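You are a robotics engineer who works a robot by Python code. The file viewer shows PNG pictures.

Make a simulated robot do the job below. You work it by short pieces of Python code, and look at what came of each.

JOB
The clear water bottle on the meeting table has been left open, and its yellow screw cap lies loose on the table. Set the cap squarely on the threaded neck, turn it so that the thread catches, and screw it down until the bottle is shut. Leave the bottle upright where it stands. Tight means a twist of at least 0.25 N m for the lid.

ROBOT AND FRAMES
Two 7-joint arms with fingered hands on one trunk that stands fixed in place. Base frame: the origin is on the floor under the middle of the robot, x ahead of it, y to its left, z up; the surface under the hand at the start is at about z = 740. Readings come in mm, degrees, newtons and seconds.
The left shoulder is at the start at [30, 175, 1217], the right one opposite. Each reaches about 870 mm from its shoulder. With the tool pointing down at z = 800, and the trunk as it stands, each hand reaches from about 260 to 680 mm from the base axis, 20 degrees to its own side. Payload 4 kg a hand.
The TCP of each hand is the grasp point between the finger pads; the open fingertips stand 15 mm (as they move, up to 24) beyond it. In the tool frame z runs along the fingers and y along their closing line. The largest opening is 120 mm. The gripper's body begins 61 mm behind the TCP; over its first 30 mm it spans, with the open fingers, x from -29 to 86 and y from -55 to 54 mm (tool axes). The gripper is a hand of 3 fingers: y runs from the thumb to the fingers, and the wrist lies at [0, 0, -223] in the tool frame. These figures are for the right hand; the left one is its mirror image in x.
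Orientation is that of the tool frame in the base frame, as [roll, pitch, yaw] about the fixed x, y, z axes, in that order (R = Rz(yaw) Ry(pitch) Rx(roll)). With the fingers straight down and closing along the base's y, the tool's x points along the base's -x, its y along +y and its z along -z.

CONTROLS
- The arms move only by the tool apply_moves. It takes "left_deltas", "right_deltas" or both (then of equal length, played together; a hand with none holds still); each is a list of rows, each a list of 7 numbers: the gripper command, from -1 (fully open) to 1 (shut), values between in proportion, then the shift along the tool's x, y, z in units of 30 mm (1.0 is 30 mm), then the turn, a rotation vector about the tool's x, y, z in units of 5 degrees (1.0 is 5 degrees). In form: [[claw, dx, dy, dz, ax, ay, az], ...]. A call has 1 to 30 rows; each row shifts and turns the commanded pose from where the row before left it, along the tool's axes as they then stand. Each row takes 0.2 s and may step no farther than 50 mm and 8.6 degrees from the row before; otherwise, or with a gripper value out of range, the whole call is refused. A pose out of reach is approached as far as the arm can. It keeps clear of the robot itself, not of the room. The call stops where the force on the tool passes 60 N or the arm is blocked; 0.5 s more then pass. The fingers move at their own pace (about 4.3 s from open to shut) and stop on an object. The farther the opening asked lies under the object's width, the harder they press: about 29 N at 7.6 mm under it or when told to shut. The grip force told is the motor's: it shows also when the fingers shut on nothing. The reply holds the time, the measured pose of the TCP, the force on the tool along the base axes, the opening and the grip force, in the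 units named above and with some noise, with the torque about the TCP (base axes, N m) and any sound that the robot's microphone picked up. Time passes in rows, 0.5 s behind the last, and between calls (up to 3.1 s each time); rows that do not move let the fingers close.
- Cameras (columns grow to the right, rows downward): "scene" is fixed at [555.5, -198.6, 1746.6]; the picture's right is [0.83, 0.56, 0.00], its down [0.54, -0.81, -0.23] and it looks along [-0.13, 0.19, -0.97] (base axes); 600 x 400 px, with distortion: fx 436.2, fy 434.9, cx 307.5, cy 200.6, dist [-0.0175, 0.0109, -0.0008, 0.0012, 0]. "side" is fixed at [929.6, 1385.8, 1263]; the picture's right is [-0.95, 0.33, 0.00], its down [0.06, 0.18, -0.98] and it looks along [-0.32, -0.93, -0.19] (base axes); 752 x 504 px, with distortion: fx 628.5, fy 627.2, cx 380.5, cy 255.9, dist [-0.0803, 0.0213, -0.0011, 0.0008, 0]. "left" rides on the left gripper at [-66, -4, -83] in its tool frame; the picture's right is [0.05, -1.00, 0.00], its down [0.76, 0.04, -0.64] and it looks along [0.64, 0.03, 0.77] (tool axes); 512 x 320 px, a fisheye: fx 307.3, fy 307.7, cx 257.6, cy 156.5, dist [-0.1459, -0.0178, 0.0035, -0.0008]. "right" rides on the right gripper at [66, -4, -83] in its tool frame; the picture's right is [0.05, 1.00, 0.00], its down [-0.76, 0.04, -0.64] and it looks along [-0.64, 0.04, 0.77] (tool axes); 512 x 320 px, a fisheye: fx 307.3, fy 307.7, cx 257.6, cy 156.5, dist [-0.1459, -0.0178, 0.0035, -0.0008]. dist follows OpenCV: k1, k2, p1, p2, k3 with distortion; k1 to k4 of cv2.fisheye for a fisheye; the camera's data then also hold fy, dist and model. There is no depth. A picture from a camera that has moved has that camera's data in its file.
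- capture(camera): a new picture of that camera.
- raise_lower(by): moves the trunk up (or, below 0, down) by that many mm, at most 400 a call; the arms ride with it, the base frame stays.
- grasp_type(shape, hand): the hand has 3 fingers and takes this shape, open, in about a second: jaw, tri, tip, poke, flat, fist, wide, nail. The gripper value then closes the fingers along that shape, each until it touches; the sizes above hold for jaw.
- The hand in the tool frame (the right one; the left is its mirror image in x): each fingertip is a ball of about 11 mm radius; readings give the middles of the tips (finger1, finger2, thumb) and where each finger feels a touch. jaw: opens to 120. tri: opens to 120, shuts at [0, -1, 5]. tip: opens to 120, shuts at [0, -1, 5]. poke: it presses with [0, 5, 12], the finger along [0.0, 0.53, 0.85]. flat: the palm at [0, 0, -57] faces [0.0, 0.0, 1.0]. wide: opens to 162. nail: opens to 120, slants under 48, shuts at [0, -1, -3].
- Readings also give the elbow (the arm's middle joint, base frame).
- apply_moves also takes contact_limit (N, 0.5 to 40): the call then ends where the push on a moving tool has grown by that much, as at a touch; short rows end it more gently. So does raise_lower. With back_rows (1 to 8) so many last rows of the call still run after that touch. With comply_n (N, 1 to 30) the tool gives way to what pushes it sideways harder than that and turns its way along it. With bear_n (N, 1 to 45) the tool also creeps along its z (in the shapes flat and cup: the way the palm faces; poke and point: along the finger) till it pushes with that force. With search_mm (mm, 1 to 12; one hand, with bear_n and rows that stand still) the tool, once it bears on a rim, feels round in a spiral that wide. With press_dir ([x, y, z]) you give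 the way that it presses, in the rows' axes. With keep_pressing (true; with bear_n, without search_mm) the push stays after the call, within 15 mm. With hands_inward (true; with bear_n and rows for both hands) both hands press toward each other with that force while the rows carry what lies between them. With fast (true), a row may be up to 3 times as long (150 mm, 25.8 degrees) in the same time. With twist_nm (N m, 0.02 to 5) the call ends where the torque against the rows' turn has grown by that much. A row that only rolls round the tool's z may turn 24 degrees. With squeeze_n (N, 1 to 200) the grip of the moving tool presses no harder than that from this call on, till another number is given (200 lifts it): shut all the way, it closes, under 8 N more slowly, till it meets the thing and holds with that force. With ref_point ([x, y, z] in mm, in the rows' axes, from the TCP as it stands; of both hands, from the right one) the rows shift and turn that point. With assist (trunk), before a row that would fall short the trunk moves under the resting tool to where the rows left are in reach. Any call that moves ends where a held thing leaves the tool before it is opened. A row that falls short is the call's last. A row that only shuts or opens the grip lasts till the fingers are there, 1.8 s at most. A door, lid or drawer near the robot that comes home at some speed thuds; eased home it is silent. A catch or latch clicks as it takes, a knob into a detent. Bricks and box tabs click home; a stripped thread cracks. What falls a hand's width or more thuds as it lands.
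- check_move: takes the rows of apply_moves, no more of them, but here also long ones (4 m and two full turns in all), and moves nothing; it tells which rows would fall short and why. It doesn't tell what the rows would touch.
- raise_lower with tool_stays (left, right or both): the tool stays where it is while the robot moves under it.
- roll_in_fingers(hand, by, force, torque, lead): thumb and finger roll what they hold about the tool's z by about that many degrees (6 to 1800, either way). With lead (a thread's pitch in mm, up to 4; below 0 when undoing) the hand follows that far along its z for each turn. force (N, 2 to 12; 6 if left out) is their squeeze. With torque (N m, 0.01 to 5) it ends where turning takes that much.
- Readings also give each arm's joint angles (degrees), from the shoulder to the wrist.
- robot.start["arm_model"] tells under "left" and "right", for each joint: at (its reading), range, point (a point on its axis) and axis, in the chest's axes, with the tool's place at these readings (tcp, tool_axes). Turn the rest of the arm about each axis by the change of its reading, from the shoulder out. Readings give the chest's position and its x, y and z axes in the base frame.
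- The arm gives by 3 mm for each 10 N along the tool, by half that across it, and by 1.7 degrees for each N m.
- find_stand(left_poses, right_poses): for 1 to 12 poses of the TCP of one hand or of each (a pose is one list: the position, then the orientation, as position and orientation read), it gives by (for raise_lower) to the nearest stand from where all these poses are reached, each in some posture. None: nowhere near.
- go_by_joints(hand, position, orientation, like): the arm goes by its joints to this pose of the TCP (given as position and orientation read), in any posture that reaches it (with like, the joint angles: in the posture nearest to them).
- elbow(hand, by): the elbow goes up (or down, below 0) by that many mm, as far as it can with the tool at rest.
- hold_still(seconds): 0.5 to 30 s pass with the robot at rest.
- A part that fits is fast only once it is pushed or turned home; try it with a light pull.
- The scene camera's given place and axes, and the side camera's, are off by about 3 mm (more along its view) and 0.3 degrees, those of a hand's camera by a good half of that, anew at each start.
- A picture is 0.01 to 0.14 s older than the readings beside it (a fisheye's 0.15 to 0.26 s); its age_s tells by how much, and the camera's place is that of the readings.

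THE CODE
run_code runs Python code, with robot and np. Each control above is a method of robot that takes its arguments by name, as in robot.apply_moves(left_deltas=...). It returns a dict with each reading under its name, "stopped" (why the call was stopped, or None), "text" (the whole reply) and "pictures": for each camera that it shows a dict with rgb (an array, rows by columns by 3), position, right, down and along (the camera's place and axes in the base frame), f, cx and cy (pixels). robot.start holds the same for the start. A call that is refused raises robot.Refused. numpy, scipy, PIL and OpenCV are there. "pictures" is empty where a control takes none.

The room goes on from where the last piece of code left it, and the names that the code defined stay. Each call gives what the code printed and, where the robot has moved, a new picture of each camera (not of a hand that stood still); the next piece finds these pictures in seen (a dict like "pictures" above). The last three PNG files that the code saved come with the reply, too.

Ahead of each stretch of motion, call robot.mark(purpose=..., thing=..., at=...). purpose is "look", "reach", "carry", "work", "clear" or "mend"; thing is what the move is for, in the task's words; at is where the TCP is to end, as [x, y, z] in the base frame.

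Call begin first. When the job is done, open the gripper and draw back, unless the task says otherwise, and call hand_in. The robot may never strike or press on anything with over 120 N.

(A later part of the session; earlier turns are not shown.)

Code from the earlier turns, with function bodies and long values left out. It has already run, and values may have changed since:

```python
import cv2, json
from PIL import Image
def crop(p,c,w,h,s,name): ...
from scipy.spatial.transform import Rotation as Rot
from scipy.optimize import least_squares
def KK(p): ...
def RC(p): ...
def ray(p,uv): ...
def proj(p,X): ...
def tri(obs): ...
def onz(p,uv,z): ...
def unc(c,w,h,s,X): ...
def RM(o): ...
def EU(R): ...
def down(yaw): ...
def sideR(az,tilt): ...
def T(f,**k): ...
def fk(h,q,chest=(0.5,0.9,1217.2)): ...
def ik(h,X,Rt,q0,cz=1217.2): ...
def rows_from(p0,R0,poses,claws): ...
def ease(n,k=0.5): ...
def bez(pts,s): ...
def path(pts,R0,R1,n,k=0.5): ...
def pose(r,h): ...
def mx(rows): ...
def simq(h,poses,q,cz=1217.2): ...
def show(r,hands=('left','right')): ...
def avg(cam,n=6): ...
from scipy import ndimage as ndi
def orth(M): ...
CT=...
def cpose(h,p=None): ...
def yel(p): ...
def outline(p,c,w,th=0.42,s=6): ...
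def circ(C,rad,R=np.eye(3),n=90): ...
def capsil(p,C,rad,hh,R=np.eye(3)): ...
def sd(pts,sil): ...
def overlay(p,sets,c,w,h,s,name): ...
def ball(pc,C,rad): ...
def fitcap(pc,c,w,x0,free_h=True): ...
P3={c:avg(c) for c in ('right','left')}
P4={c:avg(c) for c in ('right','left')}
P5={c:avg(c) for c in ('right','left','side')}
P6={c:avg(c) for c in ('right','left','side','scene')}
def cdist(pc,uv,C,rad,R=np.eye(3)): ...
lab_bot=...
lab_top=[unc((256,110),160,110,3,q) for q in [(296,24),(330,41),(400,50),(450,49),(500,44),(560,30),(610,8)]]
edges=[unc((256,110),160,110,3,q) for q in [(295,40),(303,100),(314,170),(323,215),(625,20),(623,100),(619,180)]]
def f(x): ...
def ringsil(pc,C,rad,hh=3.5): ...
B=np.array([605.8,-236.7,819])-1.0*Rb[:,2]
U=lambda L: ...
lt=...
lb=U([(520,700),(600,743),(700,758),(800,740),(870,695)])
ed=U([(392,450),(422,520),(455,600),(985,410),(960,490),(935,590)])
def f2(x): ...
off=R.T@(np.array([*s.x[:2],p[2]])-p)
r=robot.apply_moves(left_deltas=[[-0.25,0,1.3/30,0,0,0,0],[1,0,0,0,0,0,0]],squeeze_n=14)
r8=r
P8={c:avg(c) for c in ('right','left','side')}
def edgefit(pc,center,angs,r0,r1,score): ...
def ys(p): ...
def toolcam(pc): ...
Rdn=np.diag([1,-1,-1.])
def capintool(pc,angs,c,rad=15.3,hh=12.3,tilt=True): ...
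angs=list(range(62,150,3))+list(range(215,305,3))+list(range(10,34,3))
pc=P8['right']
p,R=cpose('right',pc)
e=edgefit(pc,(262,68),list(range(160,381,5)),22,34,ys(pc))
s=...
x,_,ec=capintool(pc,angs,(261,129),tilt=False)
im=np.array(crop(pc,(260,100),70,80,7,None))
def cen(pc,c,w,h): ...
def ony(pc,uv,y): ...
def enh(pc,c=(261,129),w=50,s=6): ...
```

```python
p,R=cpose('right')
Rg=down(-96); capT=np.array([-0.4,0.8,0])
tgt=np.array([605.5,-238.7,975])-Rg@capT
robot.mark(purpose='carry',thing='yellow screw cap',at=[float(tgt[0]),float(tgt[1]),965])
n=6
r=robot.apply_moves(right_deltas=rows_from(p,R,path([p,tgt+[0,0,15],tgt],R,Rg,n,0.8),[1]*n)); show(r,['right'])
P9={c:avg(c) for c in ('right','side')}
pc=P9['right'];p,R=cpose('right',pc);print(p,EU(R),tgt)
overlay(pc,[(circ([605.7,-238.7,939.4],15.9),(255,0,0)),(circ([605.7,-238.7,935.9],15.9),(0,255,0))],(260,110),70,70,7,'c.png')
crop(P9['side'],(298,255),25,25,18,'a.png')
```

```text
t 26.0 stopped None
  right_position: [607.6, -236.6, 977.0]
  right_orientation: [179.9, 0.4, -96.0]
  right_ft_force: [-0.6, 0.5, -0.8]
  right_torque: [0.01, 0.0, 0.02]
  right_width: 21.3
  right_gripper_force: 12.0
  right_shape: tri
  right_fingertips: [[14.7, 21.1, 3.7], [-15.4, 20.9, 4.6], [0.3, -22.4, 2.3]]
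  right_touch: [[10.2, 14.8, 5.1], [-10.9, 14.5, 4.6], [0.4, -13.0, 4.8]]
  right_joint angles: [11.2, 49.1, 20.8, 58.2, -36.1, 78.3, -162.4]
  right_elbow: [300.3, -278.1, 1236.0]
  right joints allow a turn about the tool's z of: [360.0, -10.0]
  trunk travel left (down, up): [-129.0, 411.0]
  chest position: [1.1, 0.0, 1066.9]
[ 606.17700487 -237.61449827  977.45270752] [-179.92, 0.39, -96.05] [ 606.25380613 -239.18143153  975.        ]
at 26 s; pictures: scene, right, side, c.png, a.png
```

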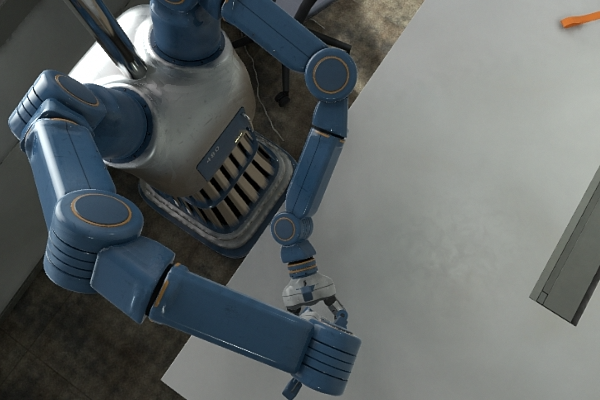

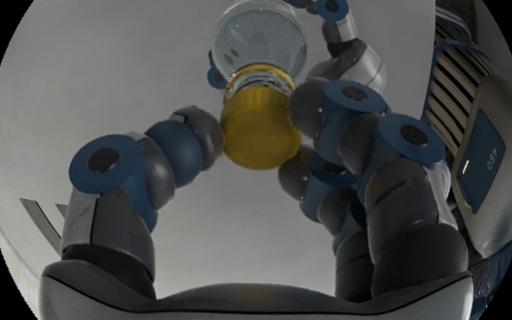

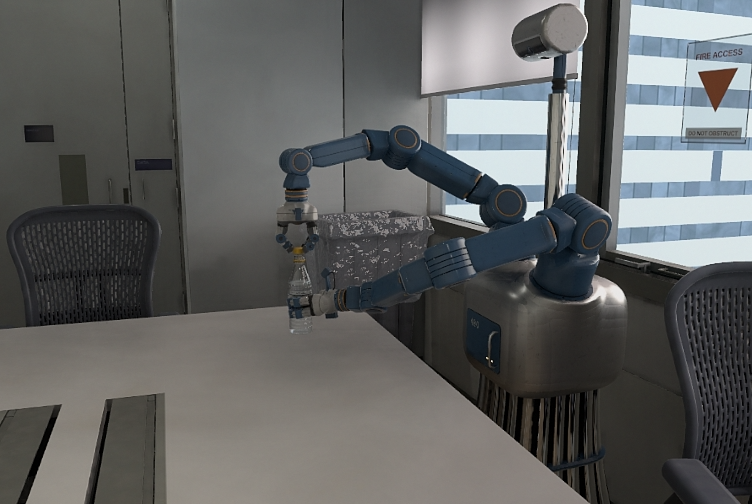

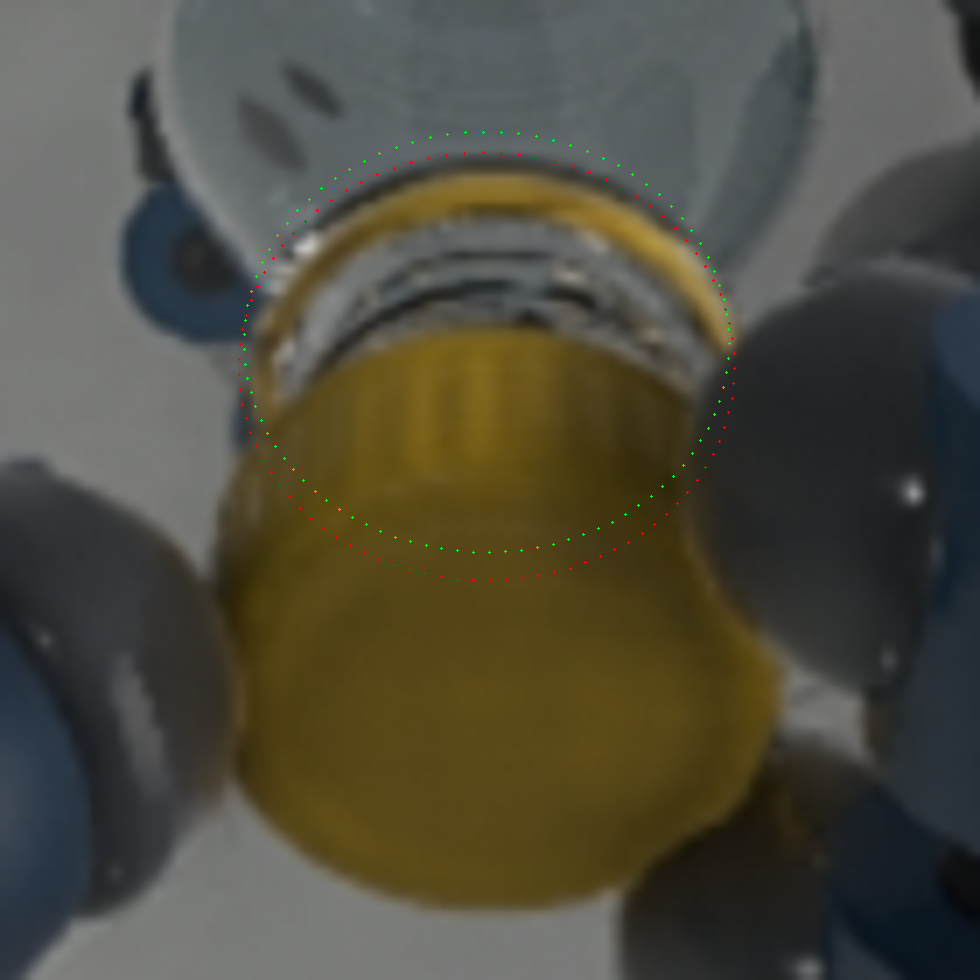

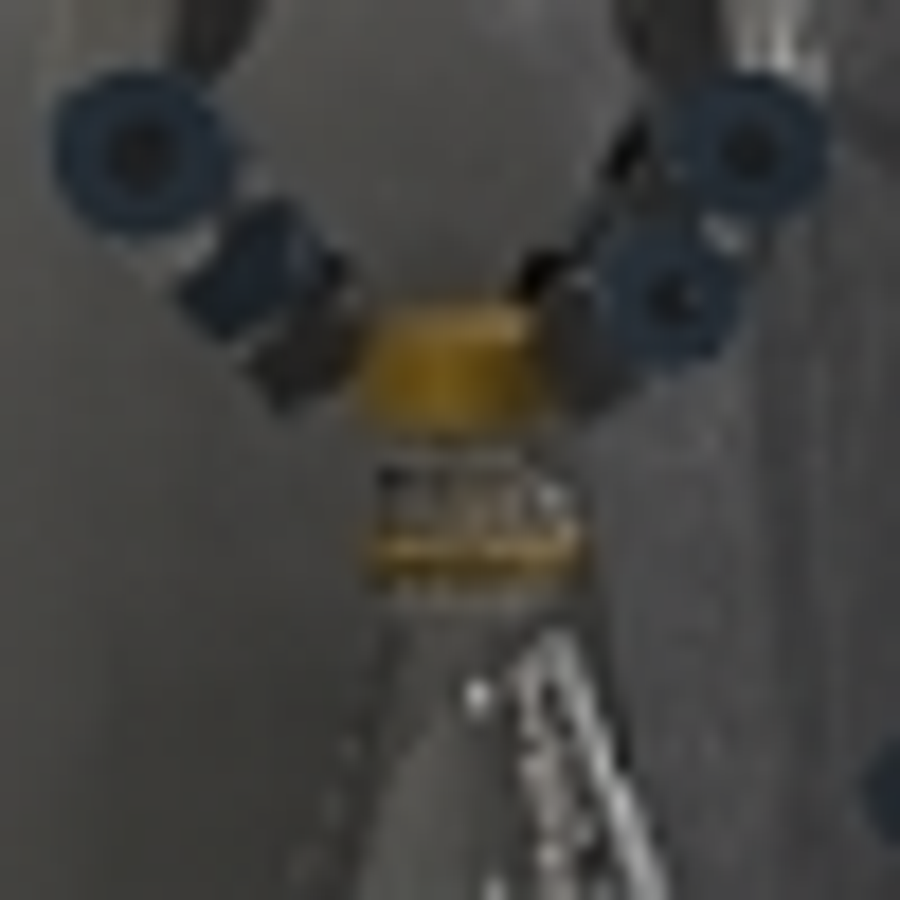

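```python
def ringtool(pc,e,ztop,hh=3.5):
    q=toolcam(pc)
    s=least_squares(lambda x:sd(e,proj(q,np.r_[circ([x[0],x[1],ztop],x[2]),circ([x[0],x[1],ztop+hh],x[2])])),[0,0,16],loss='soft_l1',f_scale=.4);return s.x.round(2),np.sqrt(np.mean(s.fun**2)).round(2)
a=ony(P9['side'],cen(P9['side'],(298,250),10,5),-240);b=ony(P9['side'],cen(P9['side'],(299,260),10,2),-240);print(a,b,a-b)
e8=edgefit(P8['right'],(262,68),list(range(160,381,5)),22,34,ys(P8['right']))
e9=edgefit(P9['right'],(261,95),list(range(178,346,4)),27,39,ys(P9['right']))
for z in (36,37,38,39,40): print(z,ringtool(P9['right'],e9,z),z+35,ringtool(P8['right'],e8,z+35))
for rad,hh in ((15.0,12.3),(15.3,12.3),(15.3,11.5),(15.6,12)):
    print(rad,hh,capintool(P9['right'],angs,(261,129),rad,hh,tilt=False)[:2],capintool(P3['right'],list(range(0,360,3)),(260,128),rad,hh,tilt=False)[:2])
for rr in (r8,r): print(fk('right',rr['right_joint angles'],rr['chest position'])[0])
```

```text
[ 601.77841909 -240.          967.57059467] [ 598.9348915  -240.          939.69839852] [ 2.84352759  0.         27.87219615]
36 (array([-0.78,  1.19, 15.85]), np.float64(0.33)) 71 (array([-1.78,  2.17, 15.76]), np.float64(0.26))
37 (array([-1.32,  1.23, 15.97]), np.float64(0.33)) 72 (array([-2.21,  2.21, 15.86]), np.float64(0.26))
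38 (array([-1.87,  1.28, 16.1 ]), np.float64(0.33)) 73 (array([-2.65,  2.25, 15.96]), np.float64(0.26))
39 (array([-2.42,  1.32, 16.23]), np.float64(0.33)) 74 (array([-3.08,  2.29, 16.06]), np.float64(0.26))
40 (array([-2.97,  1.36, 16.36]), np.float64(0.33)) 75 (array([-3.52,  2.32, 16.17]), np.float64(0.26))
15.0 12.3 (array([ 0.76,  0.66,  4.29, -0.  , -0.  ]), np.float64(0.62)) (array([ 1.4 ,  0.46,  3.7 , -0.  , -0.01]), np.float64(1.37))
15.3 12.3 (array([-0.33,  0.73,  5.82, -0.  , -0.  ]), np.float64(0.62)) (array([ 0.3 ,  0.53,  5.27, -0.  , -0.02]), np.float64(1.41))
15.3 11.5 (array([ 0.46,  0.65,  4.99, -0.  , -0.01]), np.float64(0.65)) (array([ 0.99,  0.48,  4.58, -0.  , -0.02]), np.float64(1.57))
15.6 12 (array([-1.12,  0.77,  7.04, -0.  , -0.  ]), np.float64(0.64)) (array([-0.54,  0.59,  6.57, -0.  , -0.02]), np.float64(1.51))
[ 608.18922261 -239.0095924  1013.76399705]
[ 606.68007668 -236.5054791   978.6716485 ]
at 26 s; pictures: none, as the robot has not moved
```

```python
p,R=cpose('right')
q=p+R@np.array([-1.5,0.8,0])
poses=[(q-[0,0,d],Rg) for d in (2,4,6,7.5,9,10,11,12,13,14,15,16,17,18)]
r=robot.apply_moves(right_deltas=rows_from(p,R,poses,[1]*30),contact_limit=3); show(r)
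def look(tag=None):
    PP={c:avg(c) for c in ('right','side')}
    pc=PP['right'];p,R=cpose('right',pc);print('cam pose',p.round(1),EU(R),'fk',fk('right',r['right_joint angles'],r['chest position'])[0].round(1))
    crop(pc,(260,110),70,70,7,'c.png');crop(PP['side'],(298,255),25,25,18,'a.png');return PP
P10=look()
```

```text
t 29.1 stopped stopped in row 13 (right hand): the force on the tool changed by as much as was asked; the commanded pose now lies on the row's line, as far along as the tool got
  left_position: [604.5, -236.5, 820.1]
  left_orientation: [-179.3, 79.8, 138.7]
  left_ft_force: [0.5, 0.6, 0.3]
  left_torque: [0.03, -0.02, 0.02]
  left_width: 55.8
  left_gripper_force: 13.5
  left_shape: jaw
  left_fingertips: [[-15.1, 35.7, 5.3], [14.8, 38.4, 4.8], [-0.1, -41.3, 2.7]]
  left_touch: [[-15.4, 27.8, 3.8], [15.7, 30.3, 1.6], [0.3, -32.1, 1.1]]
  left_joint angles: [9.1, 97.5, 45.9, 81.9, -23.2, -38.7, 27.6]
  left_elbow: [356.5, 177.0, 995.4]
  right_position: [605.6, -237.0, 964.1]
  right_orientation: [179.9, -0.1, -96.1]
  right_ft_force: [0.1, 0.5, 1.2]
  right_torque: [0.01, 0.0, -0.02]
  right_width: 21.8
  right_gripper_force: 12.0
  right_shape: tri
  right_fingertips: [[16.0, 20.6, 4.0], [-15.2, 20.8, 3.0], [0.3, -22.4, 2.3]]
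  right_touch: [[11.1, 15.6, 4.9], [-10.0, 13.6, 3.7], [0.0, -13.3, 4.5]]
  right_joint angles: [11.4, 49.6, 20.4, 59.8, -36.6, 76.5, -161.5]
  right_elbow: [298.7, -282.6, 1232.7]
  right joints allow a turn about the tool's z of: [360.0, -10.0]
  trunk travel left (down, up): [-129.0, 411.0]
  chest position: [0.9, 0.0, 1066.9]
  stopped in row 13 (right hand): the force on the tool changed by as much as was asked; the commanded pose now lies on the row's line, as far along as the tool got
cam pose [ 604.4 -234.8  963.2] [179.89, -0.14, -96.14] fk [ 605.7 -235.1  965.2]
at 29 s; pictures: scene, right, side, c.png, a.png
```

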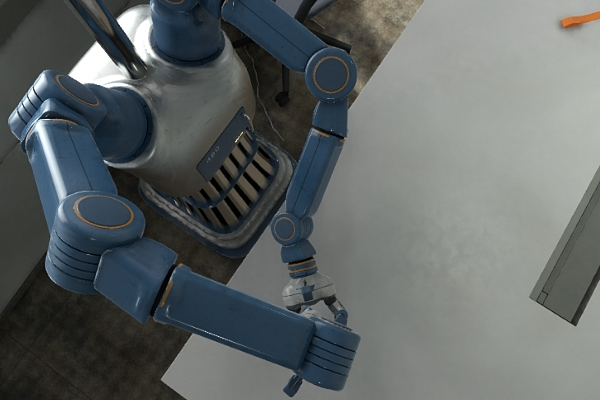

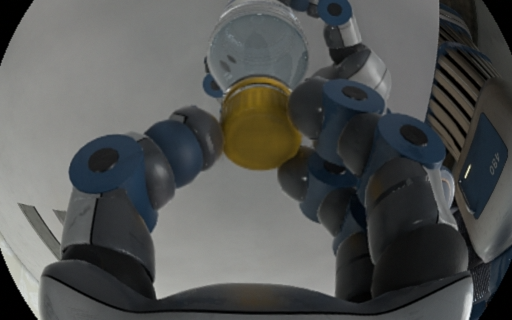

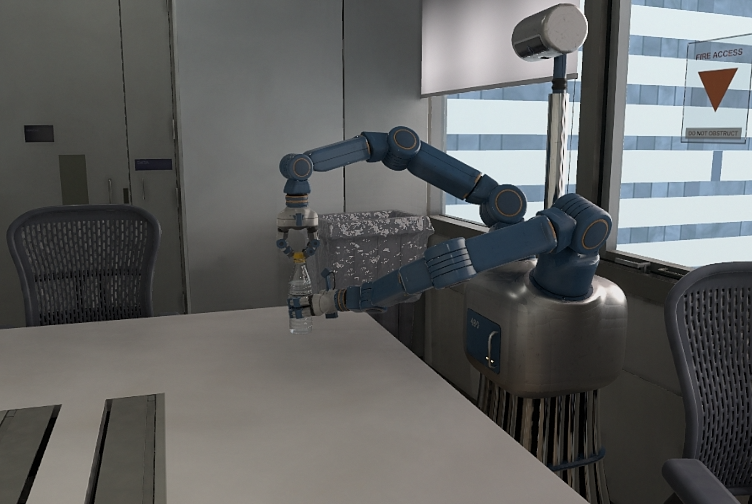

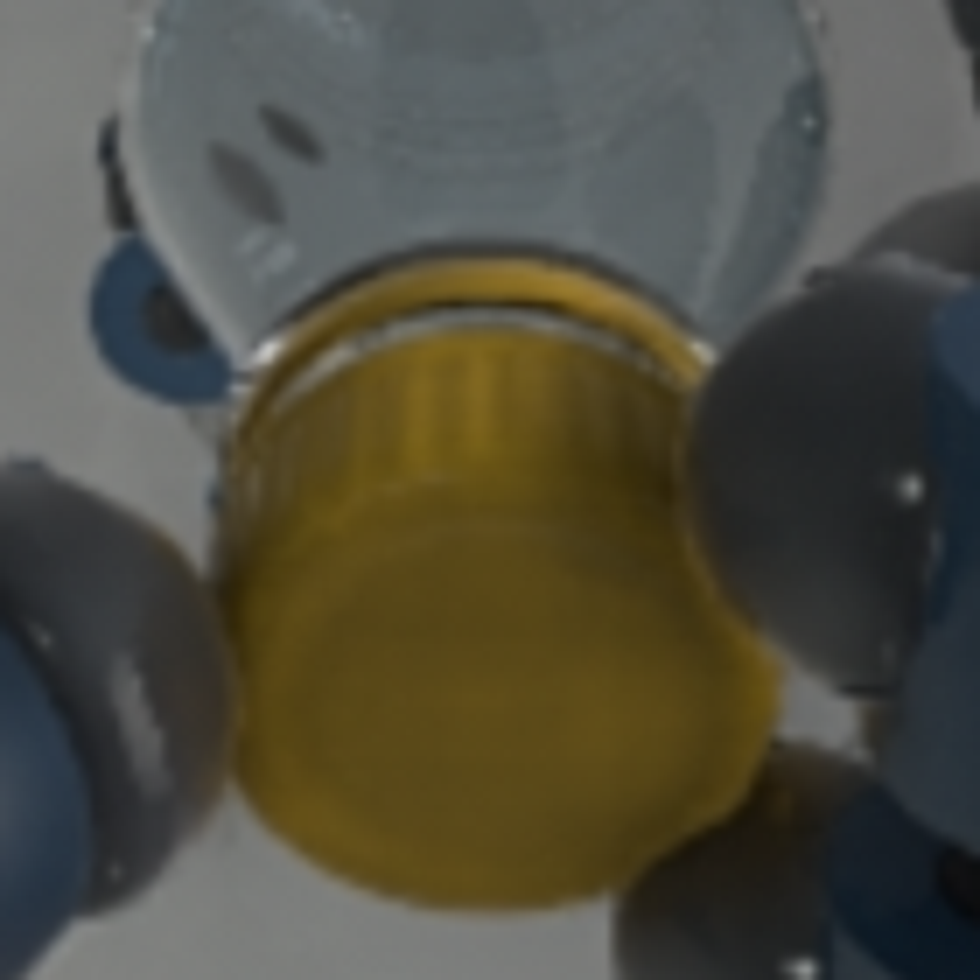

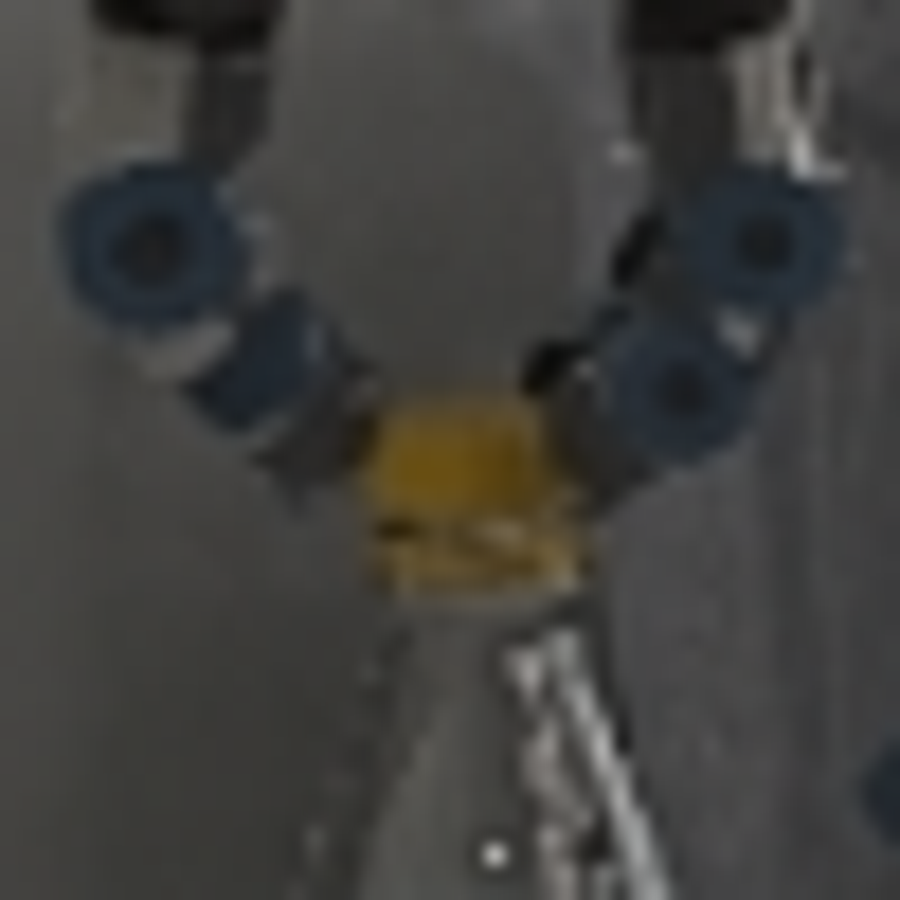

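```python
robot.mark(purpose='work',thing='yellow screw cap',at=[605,-236,961])
def turn(deg,step,**k):
    n=int(np.ceil(abs(deg)/step)); return robot.apply_moves(right_deltas=[[1,0,0,0,0,0,deg/n/5]]*n,ref_point=[0,2.2,0],**k)
try:
    r=turn(150,15,bear_n=4,twist_nm=0.2)
except robot.Refused as e:
    print('refused',e); r=turn(150,8.5,bear_n=4,twist_nm=0.2)
show(r);P11=look()
```

```text
t 31.6 stopped None
  left_position: [604.6, -236.2, 819.9]
  left_orientation: [-178.4, 79.8, 139.5]
  left_ft_force: [0.5, 0.5, 0.0]
  left_torque: [-0.07, 0.08, -0.04]
  left_width: 55.7
  left_gripper_force: 14.1
  left_shape: jaw
  left_fingertips: [[-15.1, 35.7, 5.3], [14.8, 38.4, 4.8], [-0.1, -41.3, 2.7]]
  left_touch: [[-15.5, 28.6, 3.5], [15.0, 30.2, 2.1], [0.3, -31.2, 1.1]]
  left_joint angles: [9.2, 97.6, 45.9, 81.8, -23.2, -38.6, 27.7]
  left_elbow: [357.4, 173.0, 991.7]
  right_position: [601.3, -236.9, 962.4]
  right_orientation: [179.9, 0.2, 113.8]
  right_ft_force: [-0.3, -0.5, 3.8]
  right_torque: [0.0, -0.02, 0.02]
  right_width: 22.4
  right_gripper_force: 12.0
  right_shape: tri
  right_fingertips: [[15.6, 19.9, 4.3], [-15.2, 20.8, 3.0], [0.3, -22.4, 2.3]]
  right_touch: [[10.7, 13.7, 5.1], [-10.1, 14.0, 5.2], [-0.2, -12.7, 3.9]]
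  right_joint angles: [-2.4, 47.4, -8.0, 62.3, -15.2, 70.0, -21.7]
  right_elbow: [302.1, -237.6, 1256.8]
  right joints allow a turn about the tool's z of: [220.0, -160.0]
  trunk travel left (down, up): [-129.0, 411.0]
  chest position: [0.9, 0.0, 1066.9]
cam pose [ 600.2 -237.6  961.5] [179.86, 0.14, 113.69] fk [ 601.1 -236.1  962.3]
at 32 s; pictures: scene, right, side, c.png, a.png
```

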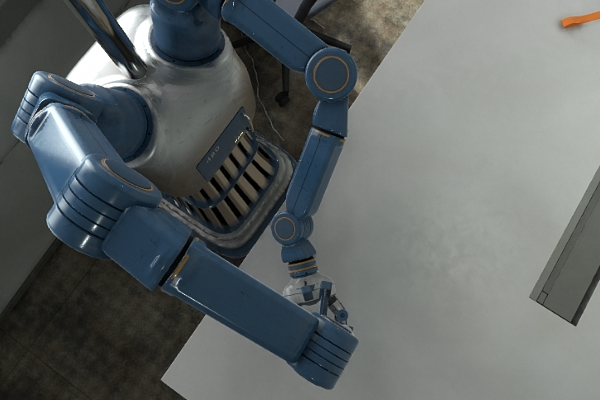

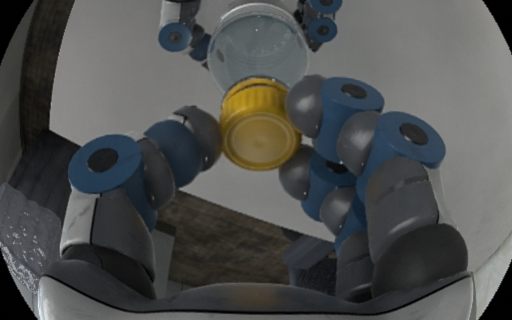

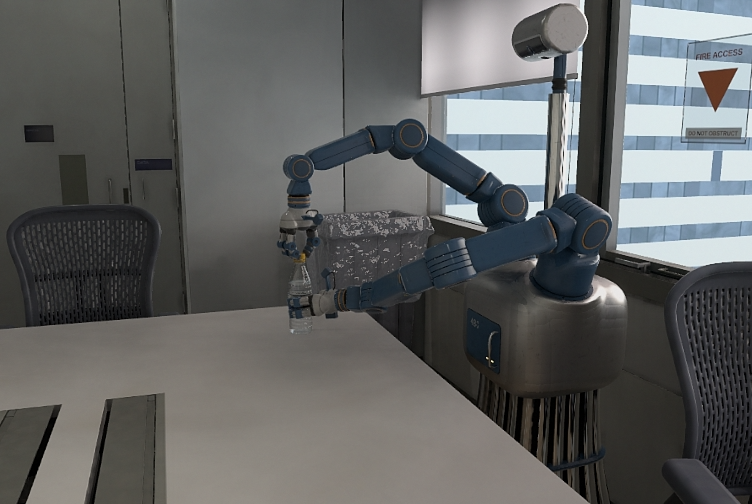

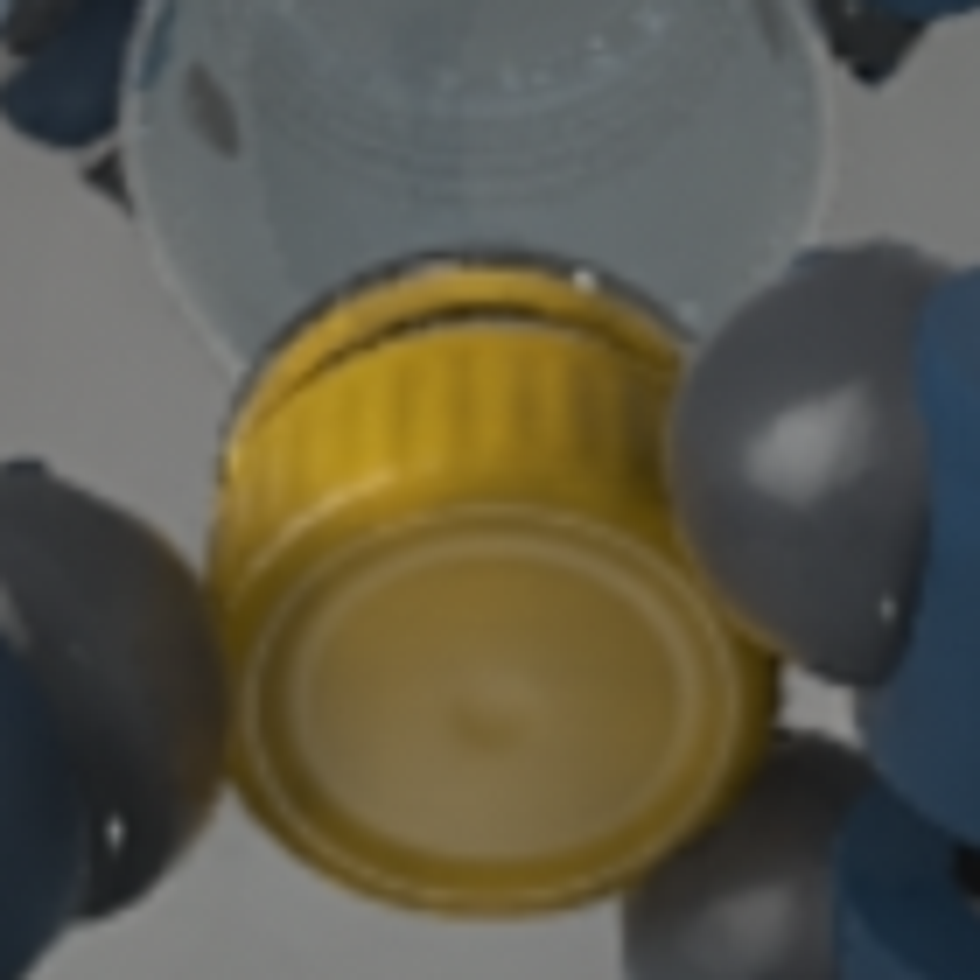

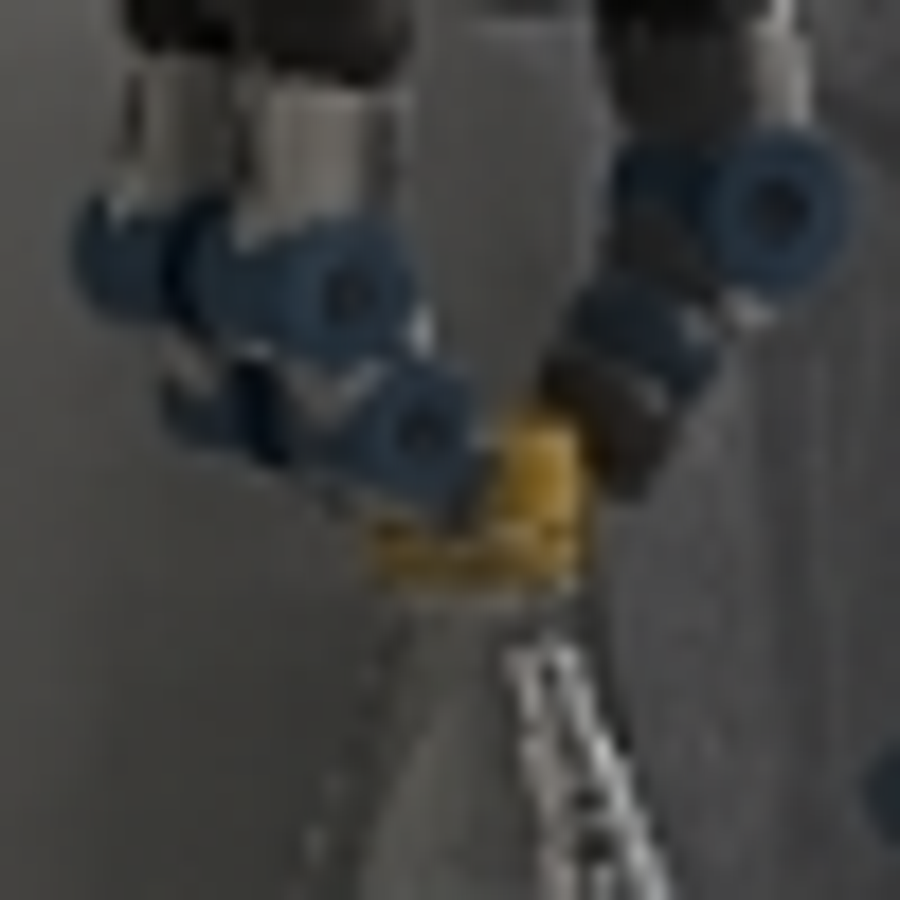

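```python
robot.mark(purpose='work',thing='yellow screw cap',at=[605,-236,960])
r=turn(200,15,bear_n=4,twist_nm=0.2)
show(r);P12=look()
```

```text
t 34.5 stopped stopped in row 11 (right hand): the torque grew by the amount asked; the commanded pose is now the measured one
  left_position: [604.0, -236.2, 820.1]
  left_orientation: [-178.8, 79.8, 138.7]
  left_ft_force: [-3.0, 2.0, -0.4]
  left_torque: [-0.01, 0.03, -0.12]
  left_width: 54.6
  left_gripper_force: 13.7
  left_shape: jaw
  left_fingertips: [[-16.3, 35.9, 4.3], [14.8, 38.4, 4.8], [0.4, -40.1, 2.4]]
  left_touch: [[-14.8, 28.0, 1.6], [15.4, 29.9, 1.6], [0.0, -31.2, 1.1]]
  left_joint angles: [9.4, 97.5, 46.0, 81.9, -23.8, -38.0, 27.9]
  left_elbow: [357.6, 178.0, 992.5]
  right_position: [605.2, -233.3, 960.5]
  right_orientation: [179.8, -0.1, -31.8]
  right_ft_force: [1.2, -1.2, 1.2]
  right_torque: [-0.04, 0.0, 0.1]
  right_width: 22.0
  right_gripper_force: 11.8
  right_shape: tri
  right_fingertips: [[14.3, 17.8, 2.8], [-14.9, 24.2, 5.6], [0.3, -22.4, 2.3]]
  right_touch: [[7.7, 13.0, 3.0], [-11.7, 17.5, 4.7], [-3.0, -12.9, 2.3]]
  right_joint angles: [-16.4, 53.1, -38.0, 60.6, 9.9, 70.3, 110.7]
  right_elbow: [309.1, -181.6, 1253.4]
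  right joints allow a turn about the tool's z of: [80.0, -310.0]
  trunk travel left (down, up): [-129.0, 411.0]
  chest position: [0.8, 0.0, 1066.9]
  stopped in row 11 (right hand): the torque grew by the amount asked; the commanded pose is now the measured one
cam pose [ 604.3 -233.9  960.7] [179.8, -0.11, -31.78] fk [ 604.6 -233.9  961. ]
at 35 s; pictures: scene, right, side, c.png, a.png
```

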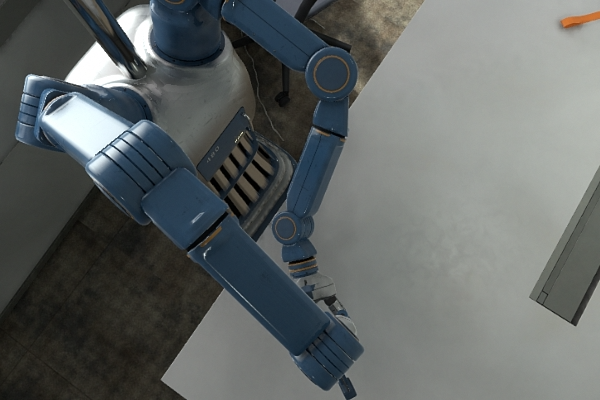

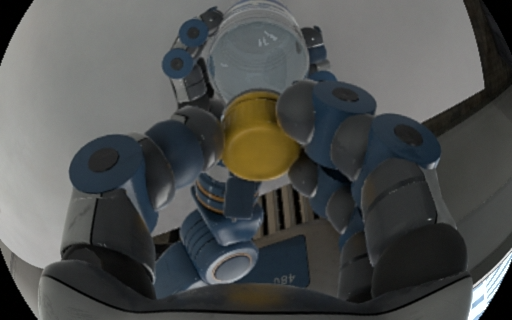

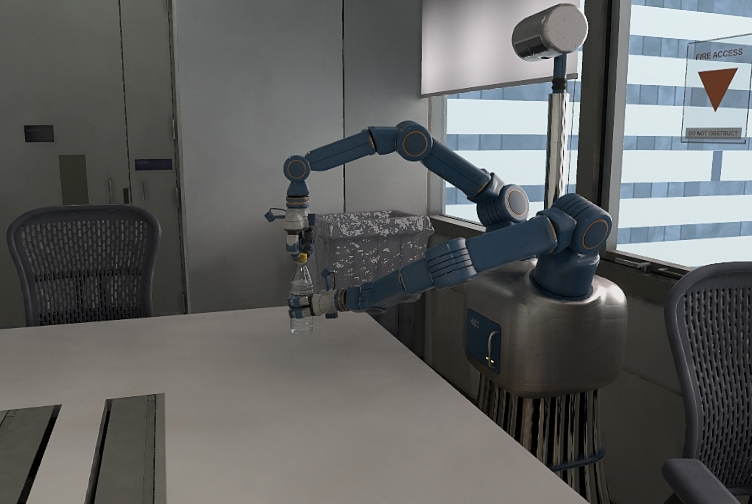

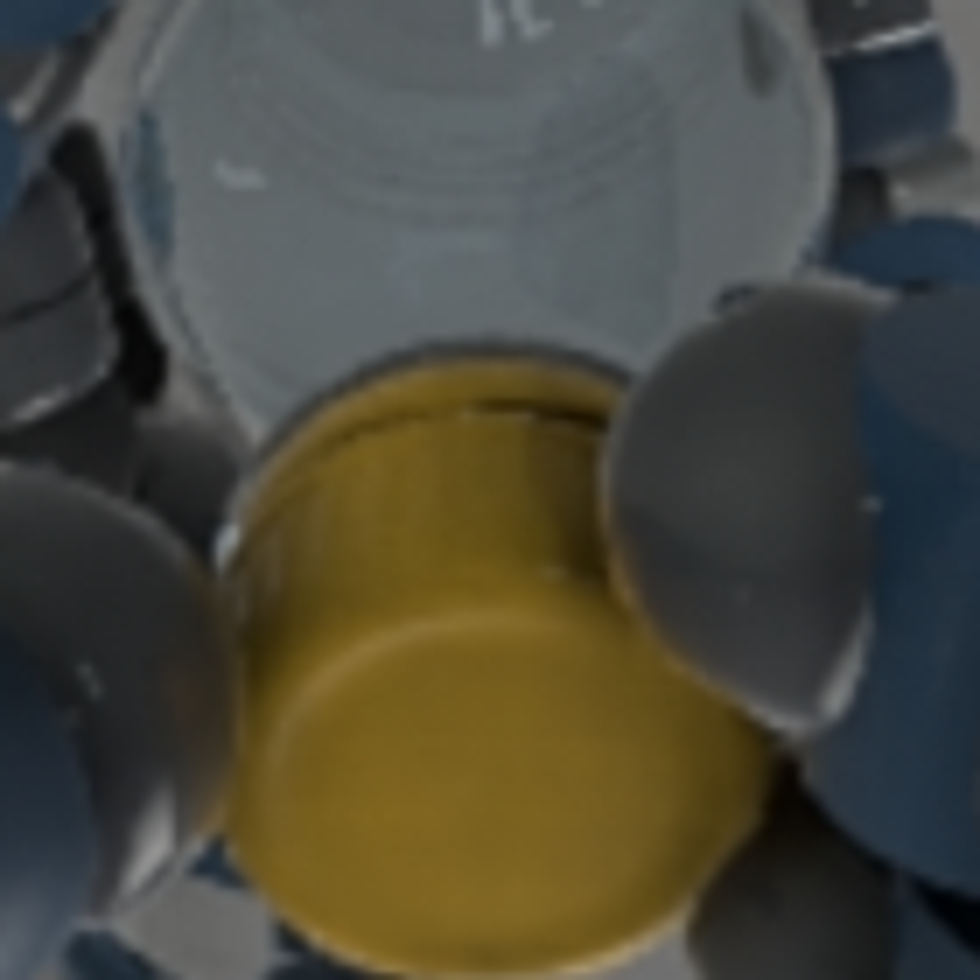

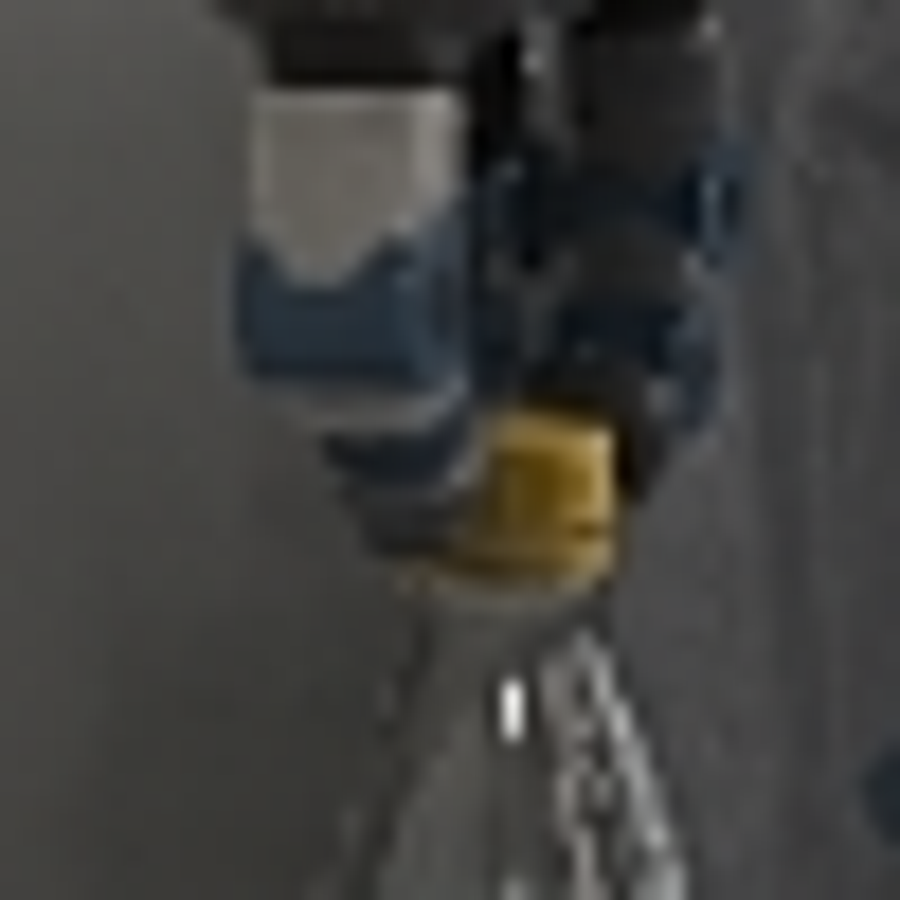

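```python
P12['left']=avg('left')
Image.fromarray(np.vstack([P8['left']['rgb'],P12['left']['rgb']])).resize((1024,1280),Image.BICUBIC).save('b.png')
```

```text
at 35 s; pictures: b.png
```

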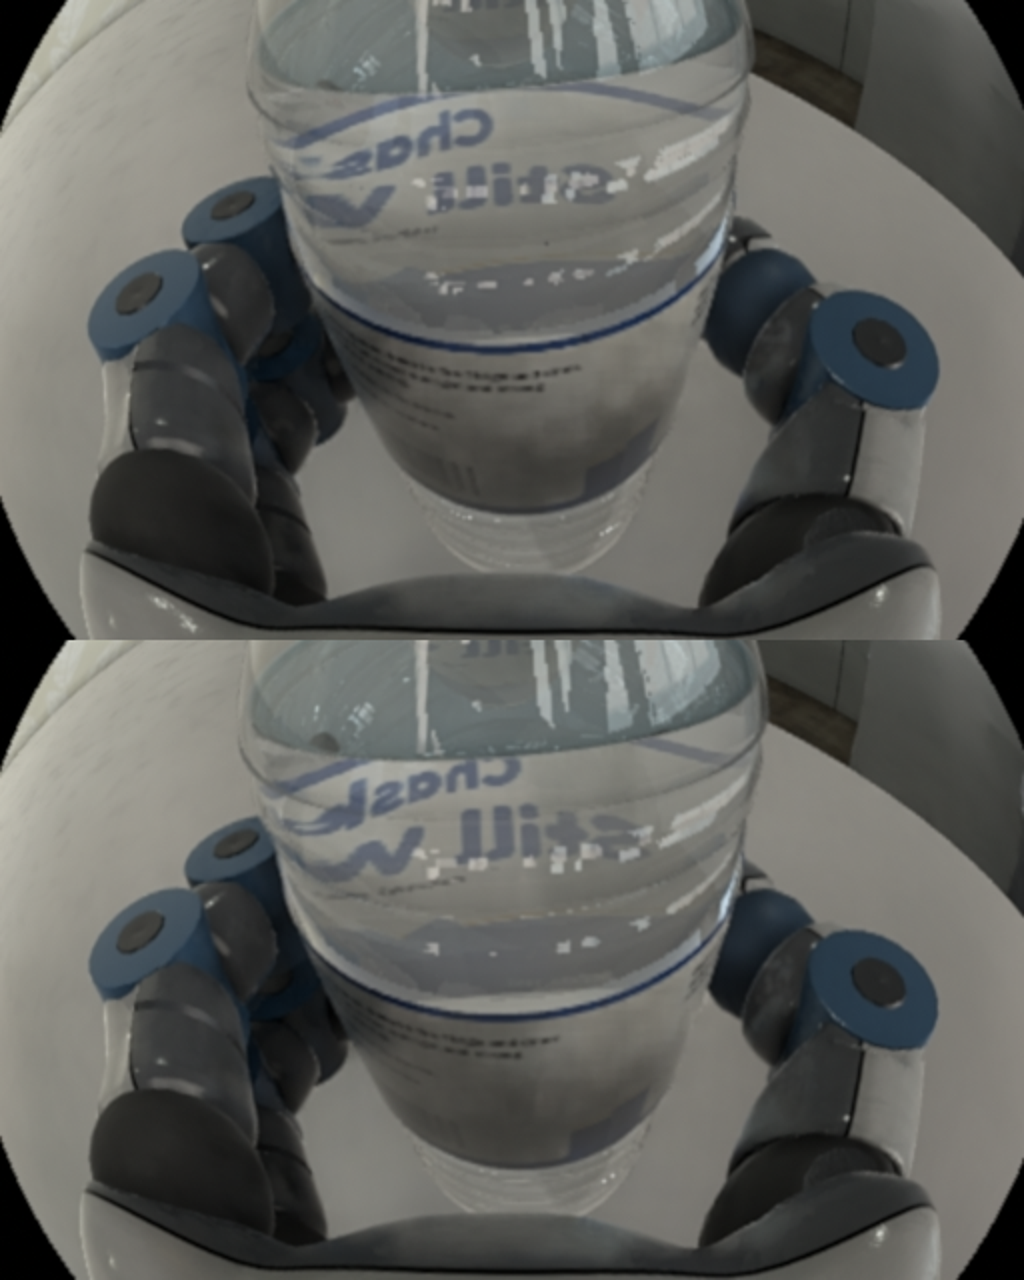

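```python
robot.mark(purpose='work',thing='yellow screw cap',at=[602,-232,957])
r=robot.apply_moves(right_deltas=[[0.4,0,0,0,0,0,0],[0.4,-1.5/30,0,1.6/30,0,0,0],[0.4,-1.5/30,0,1.6/30,0,0,0]])
show(r)
r=robot.apply_moves(left_deltas=[[1,0,0,0,0,0,0]],squeeze_n=22)
show(r);P13=look()
print(capintool(P13['right'],list(range(0,200,3)),(260,137),tilt=False)[:2])
```

```text
t 36.2 stopped None
  left_position: [604.7, -236.5, 819.7]
  left_orientation: [-178.7, 79.8, 139.0]
  left_ft_force: [0.9, -0.1, 0.7]
  left_torque: [-0.01, 0.02, -0.01]
  left_width: 54.6
  left_gripper_force: 14.0
  left_shape: jaw
  left_fingertips: [[-16.3, 35.9, 4.3], [14.8, 38.4, 4.8], [0.4, -40.1, 2.4]]
  left_touch: [[-15.2, 28.0, 1.4], [15.0, 29.3, 2.2], [0.5, -30.8, 1.0]]
  left_joint angles: [9.3, 97.5, 45.9, 81.7, -23.5, -38.1, 27.8]
  left_elbow: [358.3, 179.3, 993.0]
  right_position: [601.9, -231.6, 956.5]
  right_orientation: [179.8, 0.0, -31.8]
  right_ft_force: [0.0, 1.2, -0.1]
  right_torque: [-0.03, 0.04, -0.02]
  right_width: 38.1
  right_gripper_force: 0.1
  right_shape: tri
  right_fingertips: [[14.8, 29.0, 4.6], [-15.7, 29.1, 5.1], [-0.1, -30.0, 2.0]]
  right_joint angles: [-16.9, 52.7, -38.0, 62.4, 9.9, 69.1, 110.7]
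  right_elbow: [307.0, -179.9, 1253.0]
  right joints allow a turn about the tool's z of: [80.0, -310.0]
  trunk travel left (down, up): [-129.0, 411.0]
  chest position: [1.0, 0.1, 1066.9]
t 36.8 stopped None
  left_position: [604.7, -236.6, 819.7]
  left_orientation: [-178.7, 79.9, 138.9]
  left_ft_force: [1.1, 0.7, 0.5]
  left_mean force: [1.25, 0.06, 0.17]
  left_torque: [0.0, -0.01, 0.02]
  left_width: 54.1
  left_gripper_force: 22.1
  left_shape: jaw
  left_fingertips: [[-15.9, 35.5, 4.1], [14.3, 36.8, 4.3], [0.4, -40.1, 2.4]]
  left_touch: [[-15.1, 27.0, 3.0], [14.9, 28.6, 2.0], [-0.9, -31.0, 0.6]]
  left_joint angles: [9.3, 97.5, 45.9, 81.7, -23.5, -38.1, 27.8]
  left_elbow: [358.3, 179.3, 993.0]
  right_position: [602.2, -231.8, 956.8]
  right_orientation: [179.8, -0.1, -31.8]
  right_ft_force: [-0.1, 0.2, 0.0]
  right_mean force: [-0.27, -0.27, 0.19]
  right_torque: [0.02, -0.01, -0.02]
  right_width: 38.1
  right_gripper_force: 0.0
  right_shape: tri
  right_fingertips: [[14.8, 29.0, 4.6], [-15.7, 29.1, 5.1], [-0.1, -30.0, 2.0]]
  right_joint angles: [-16.8, 52.6, -38.0, 62.3, 9.9, 69.1, 110.7]
  right_elbow: [307.0, -179.9, 1253.0]
  left joints allow a turn about the tool's z of: [320.0, -190.0]
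  trunk travel left (down, up): [-129.0, 411.0]
  chest position: [1.0, 0.1, 1066.9]
cam pose [ 600.3 -232.8  957.2] [179.91, -0.13, -31.89] fk [ 601.9 -232.7  957.9]
(array([-3.14,  0.81,  4.53,  0.02, -0.  ]), np.float64(1.46))
at 37 s; pictures: scene, right, side, c.png, a.png
```

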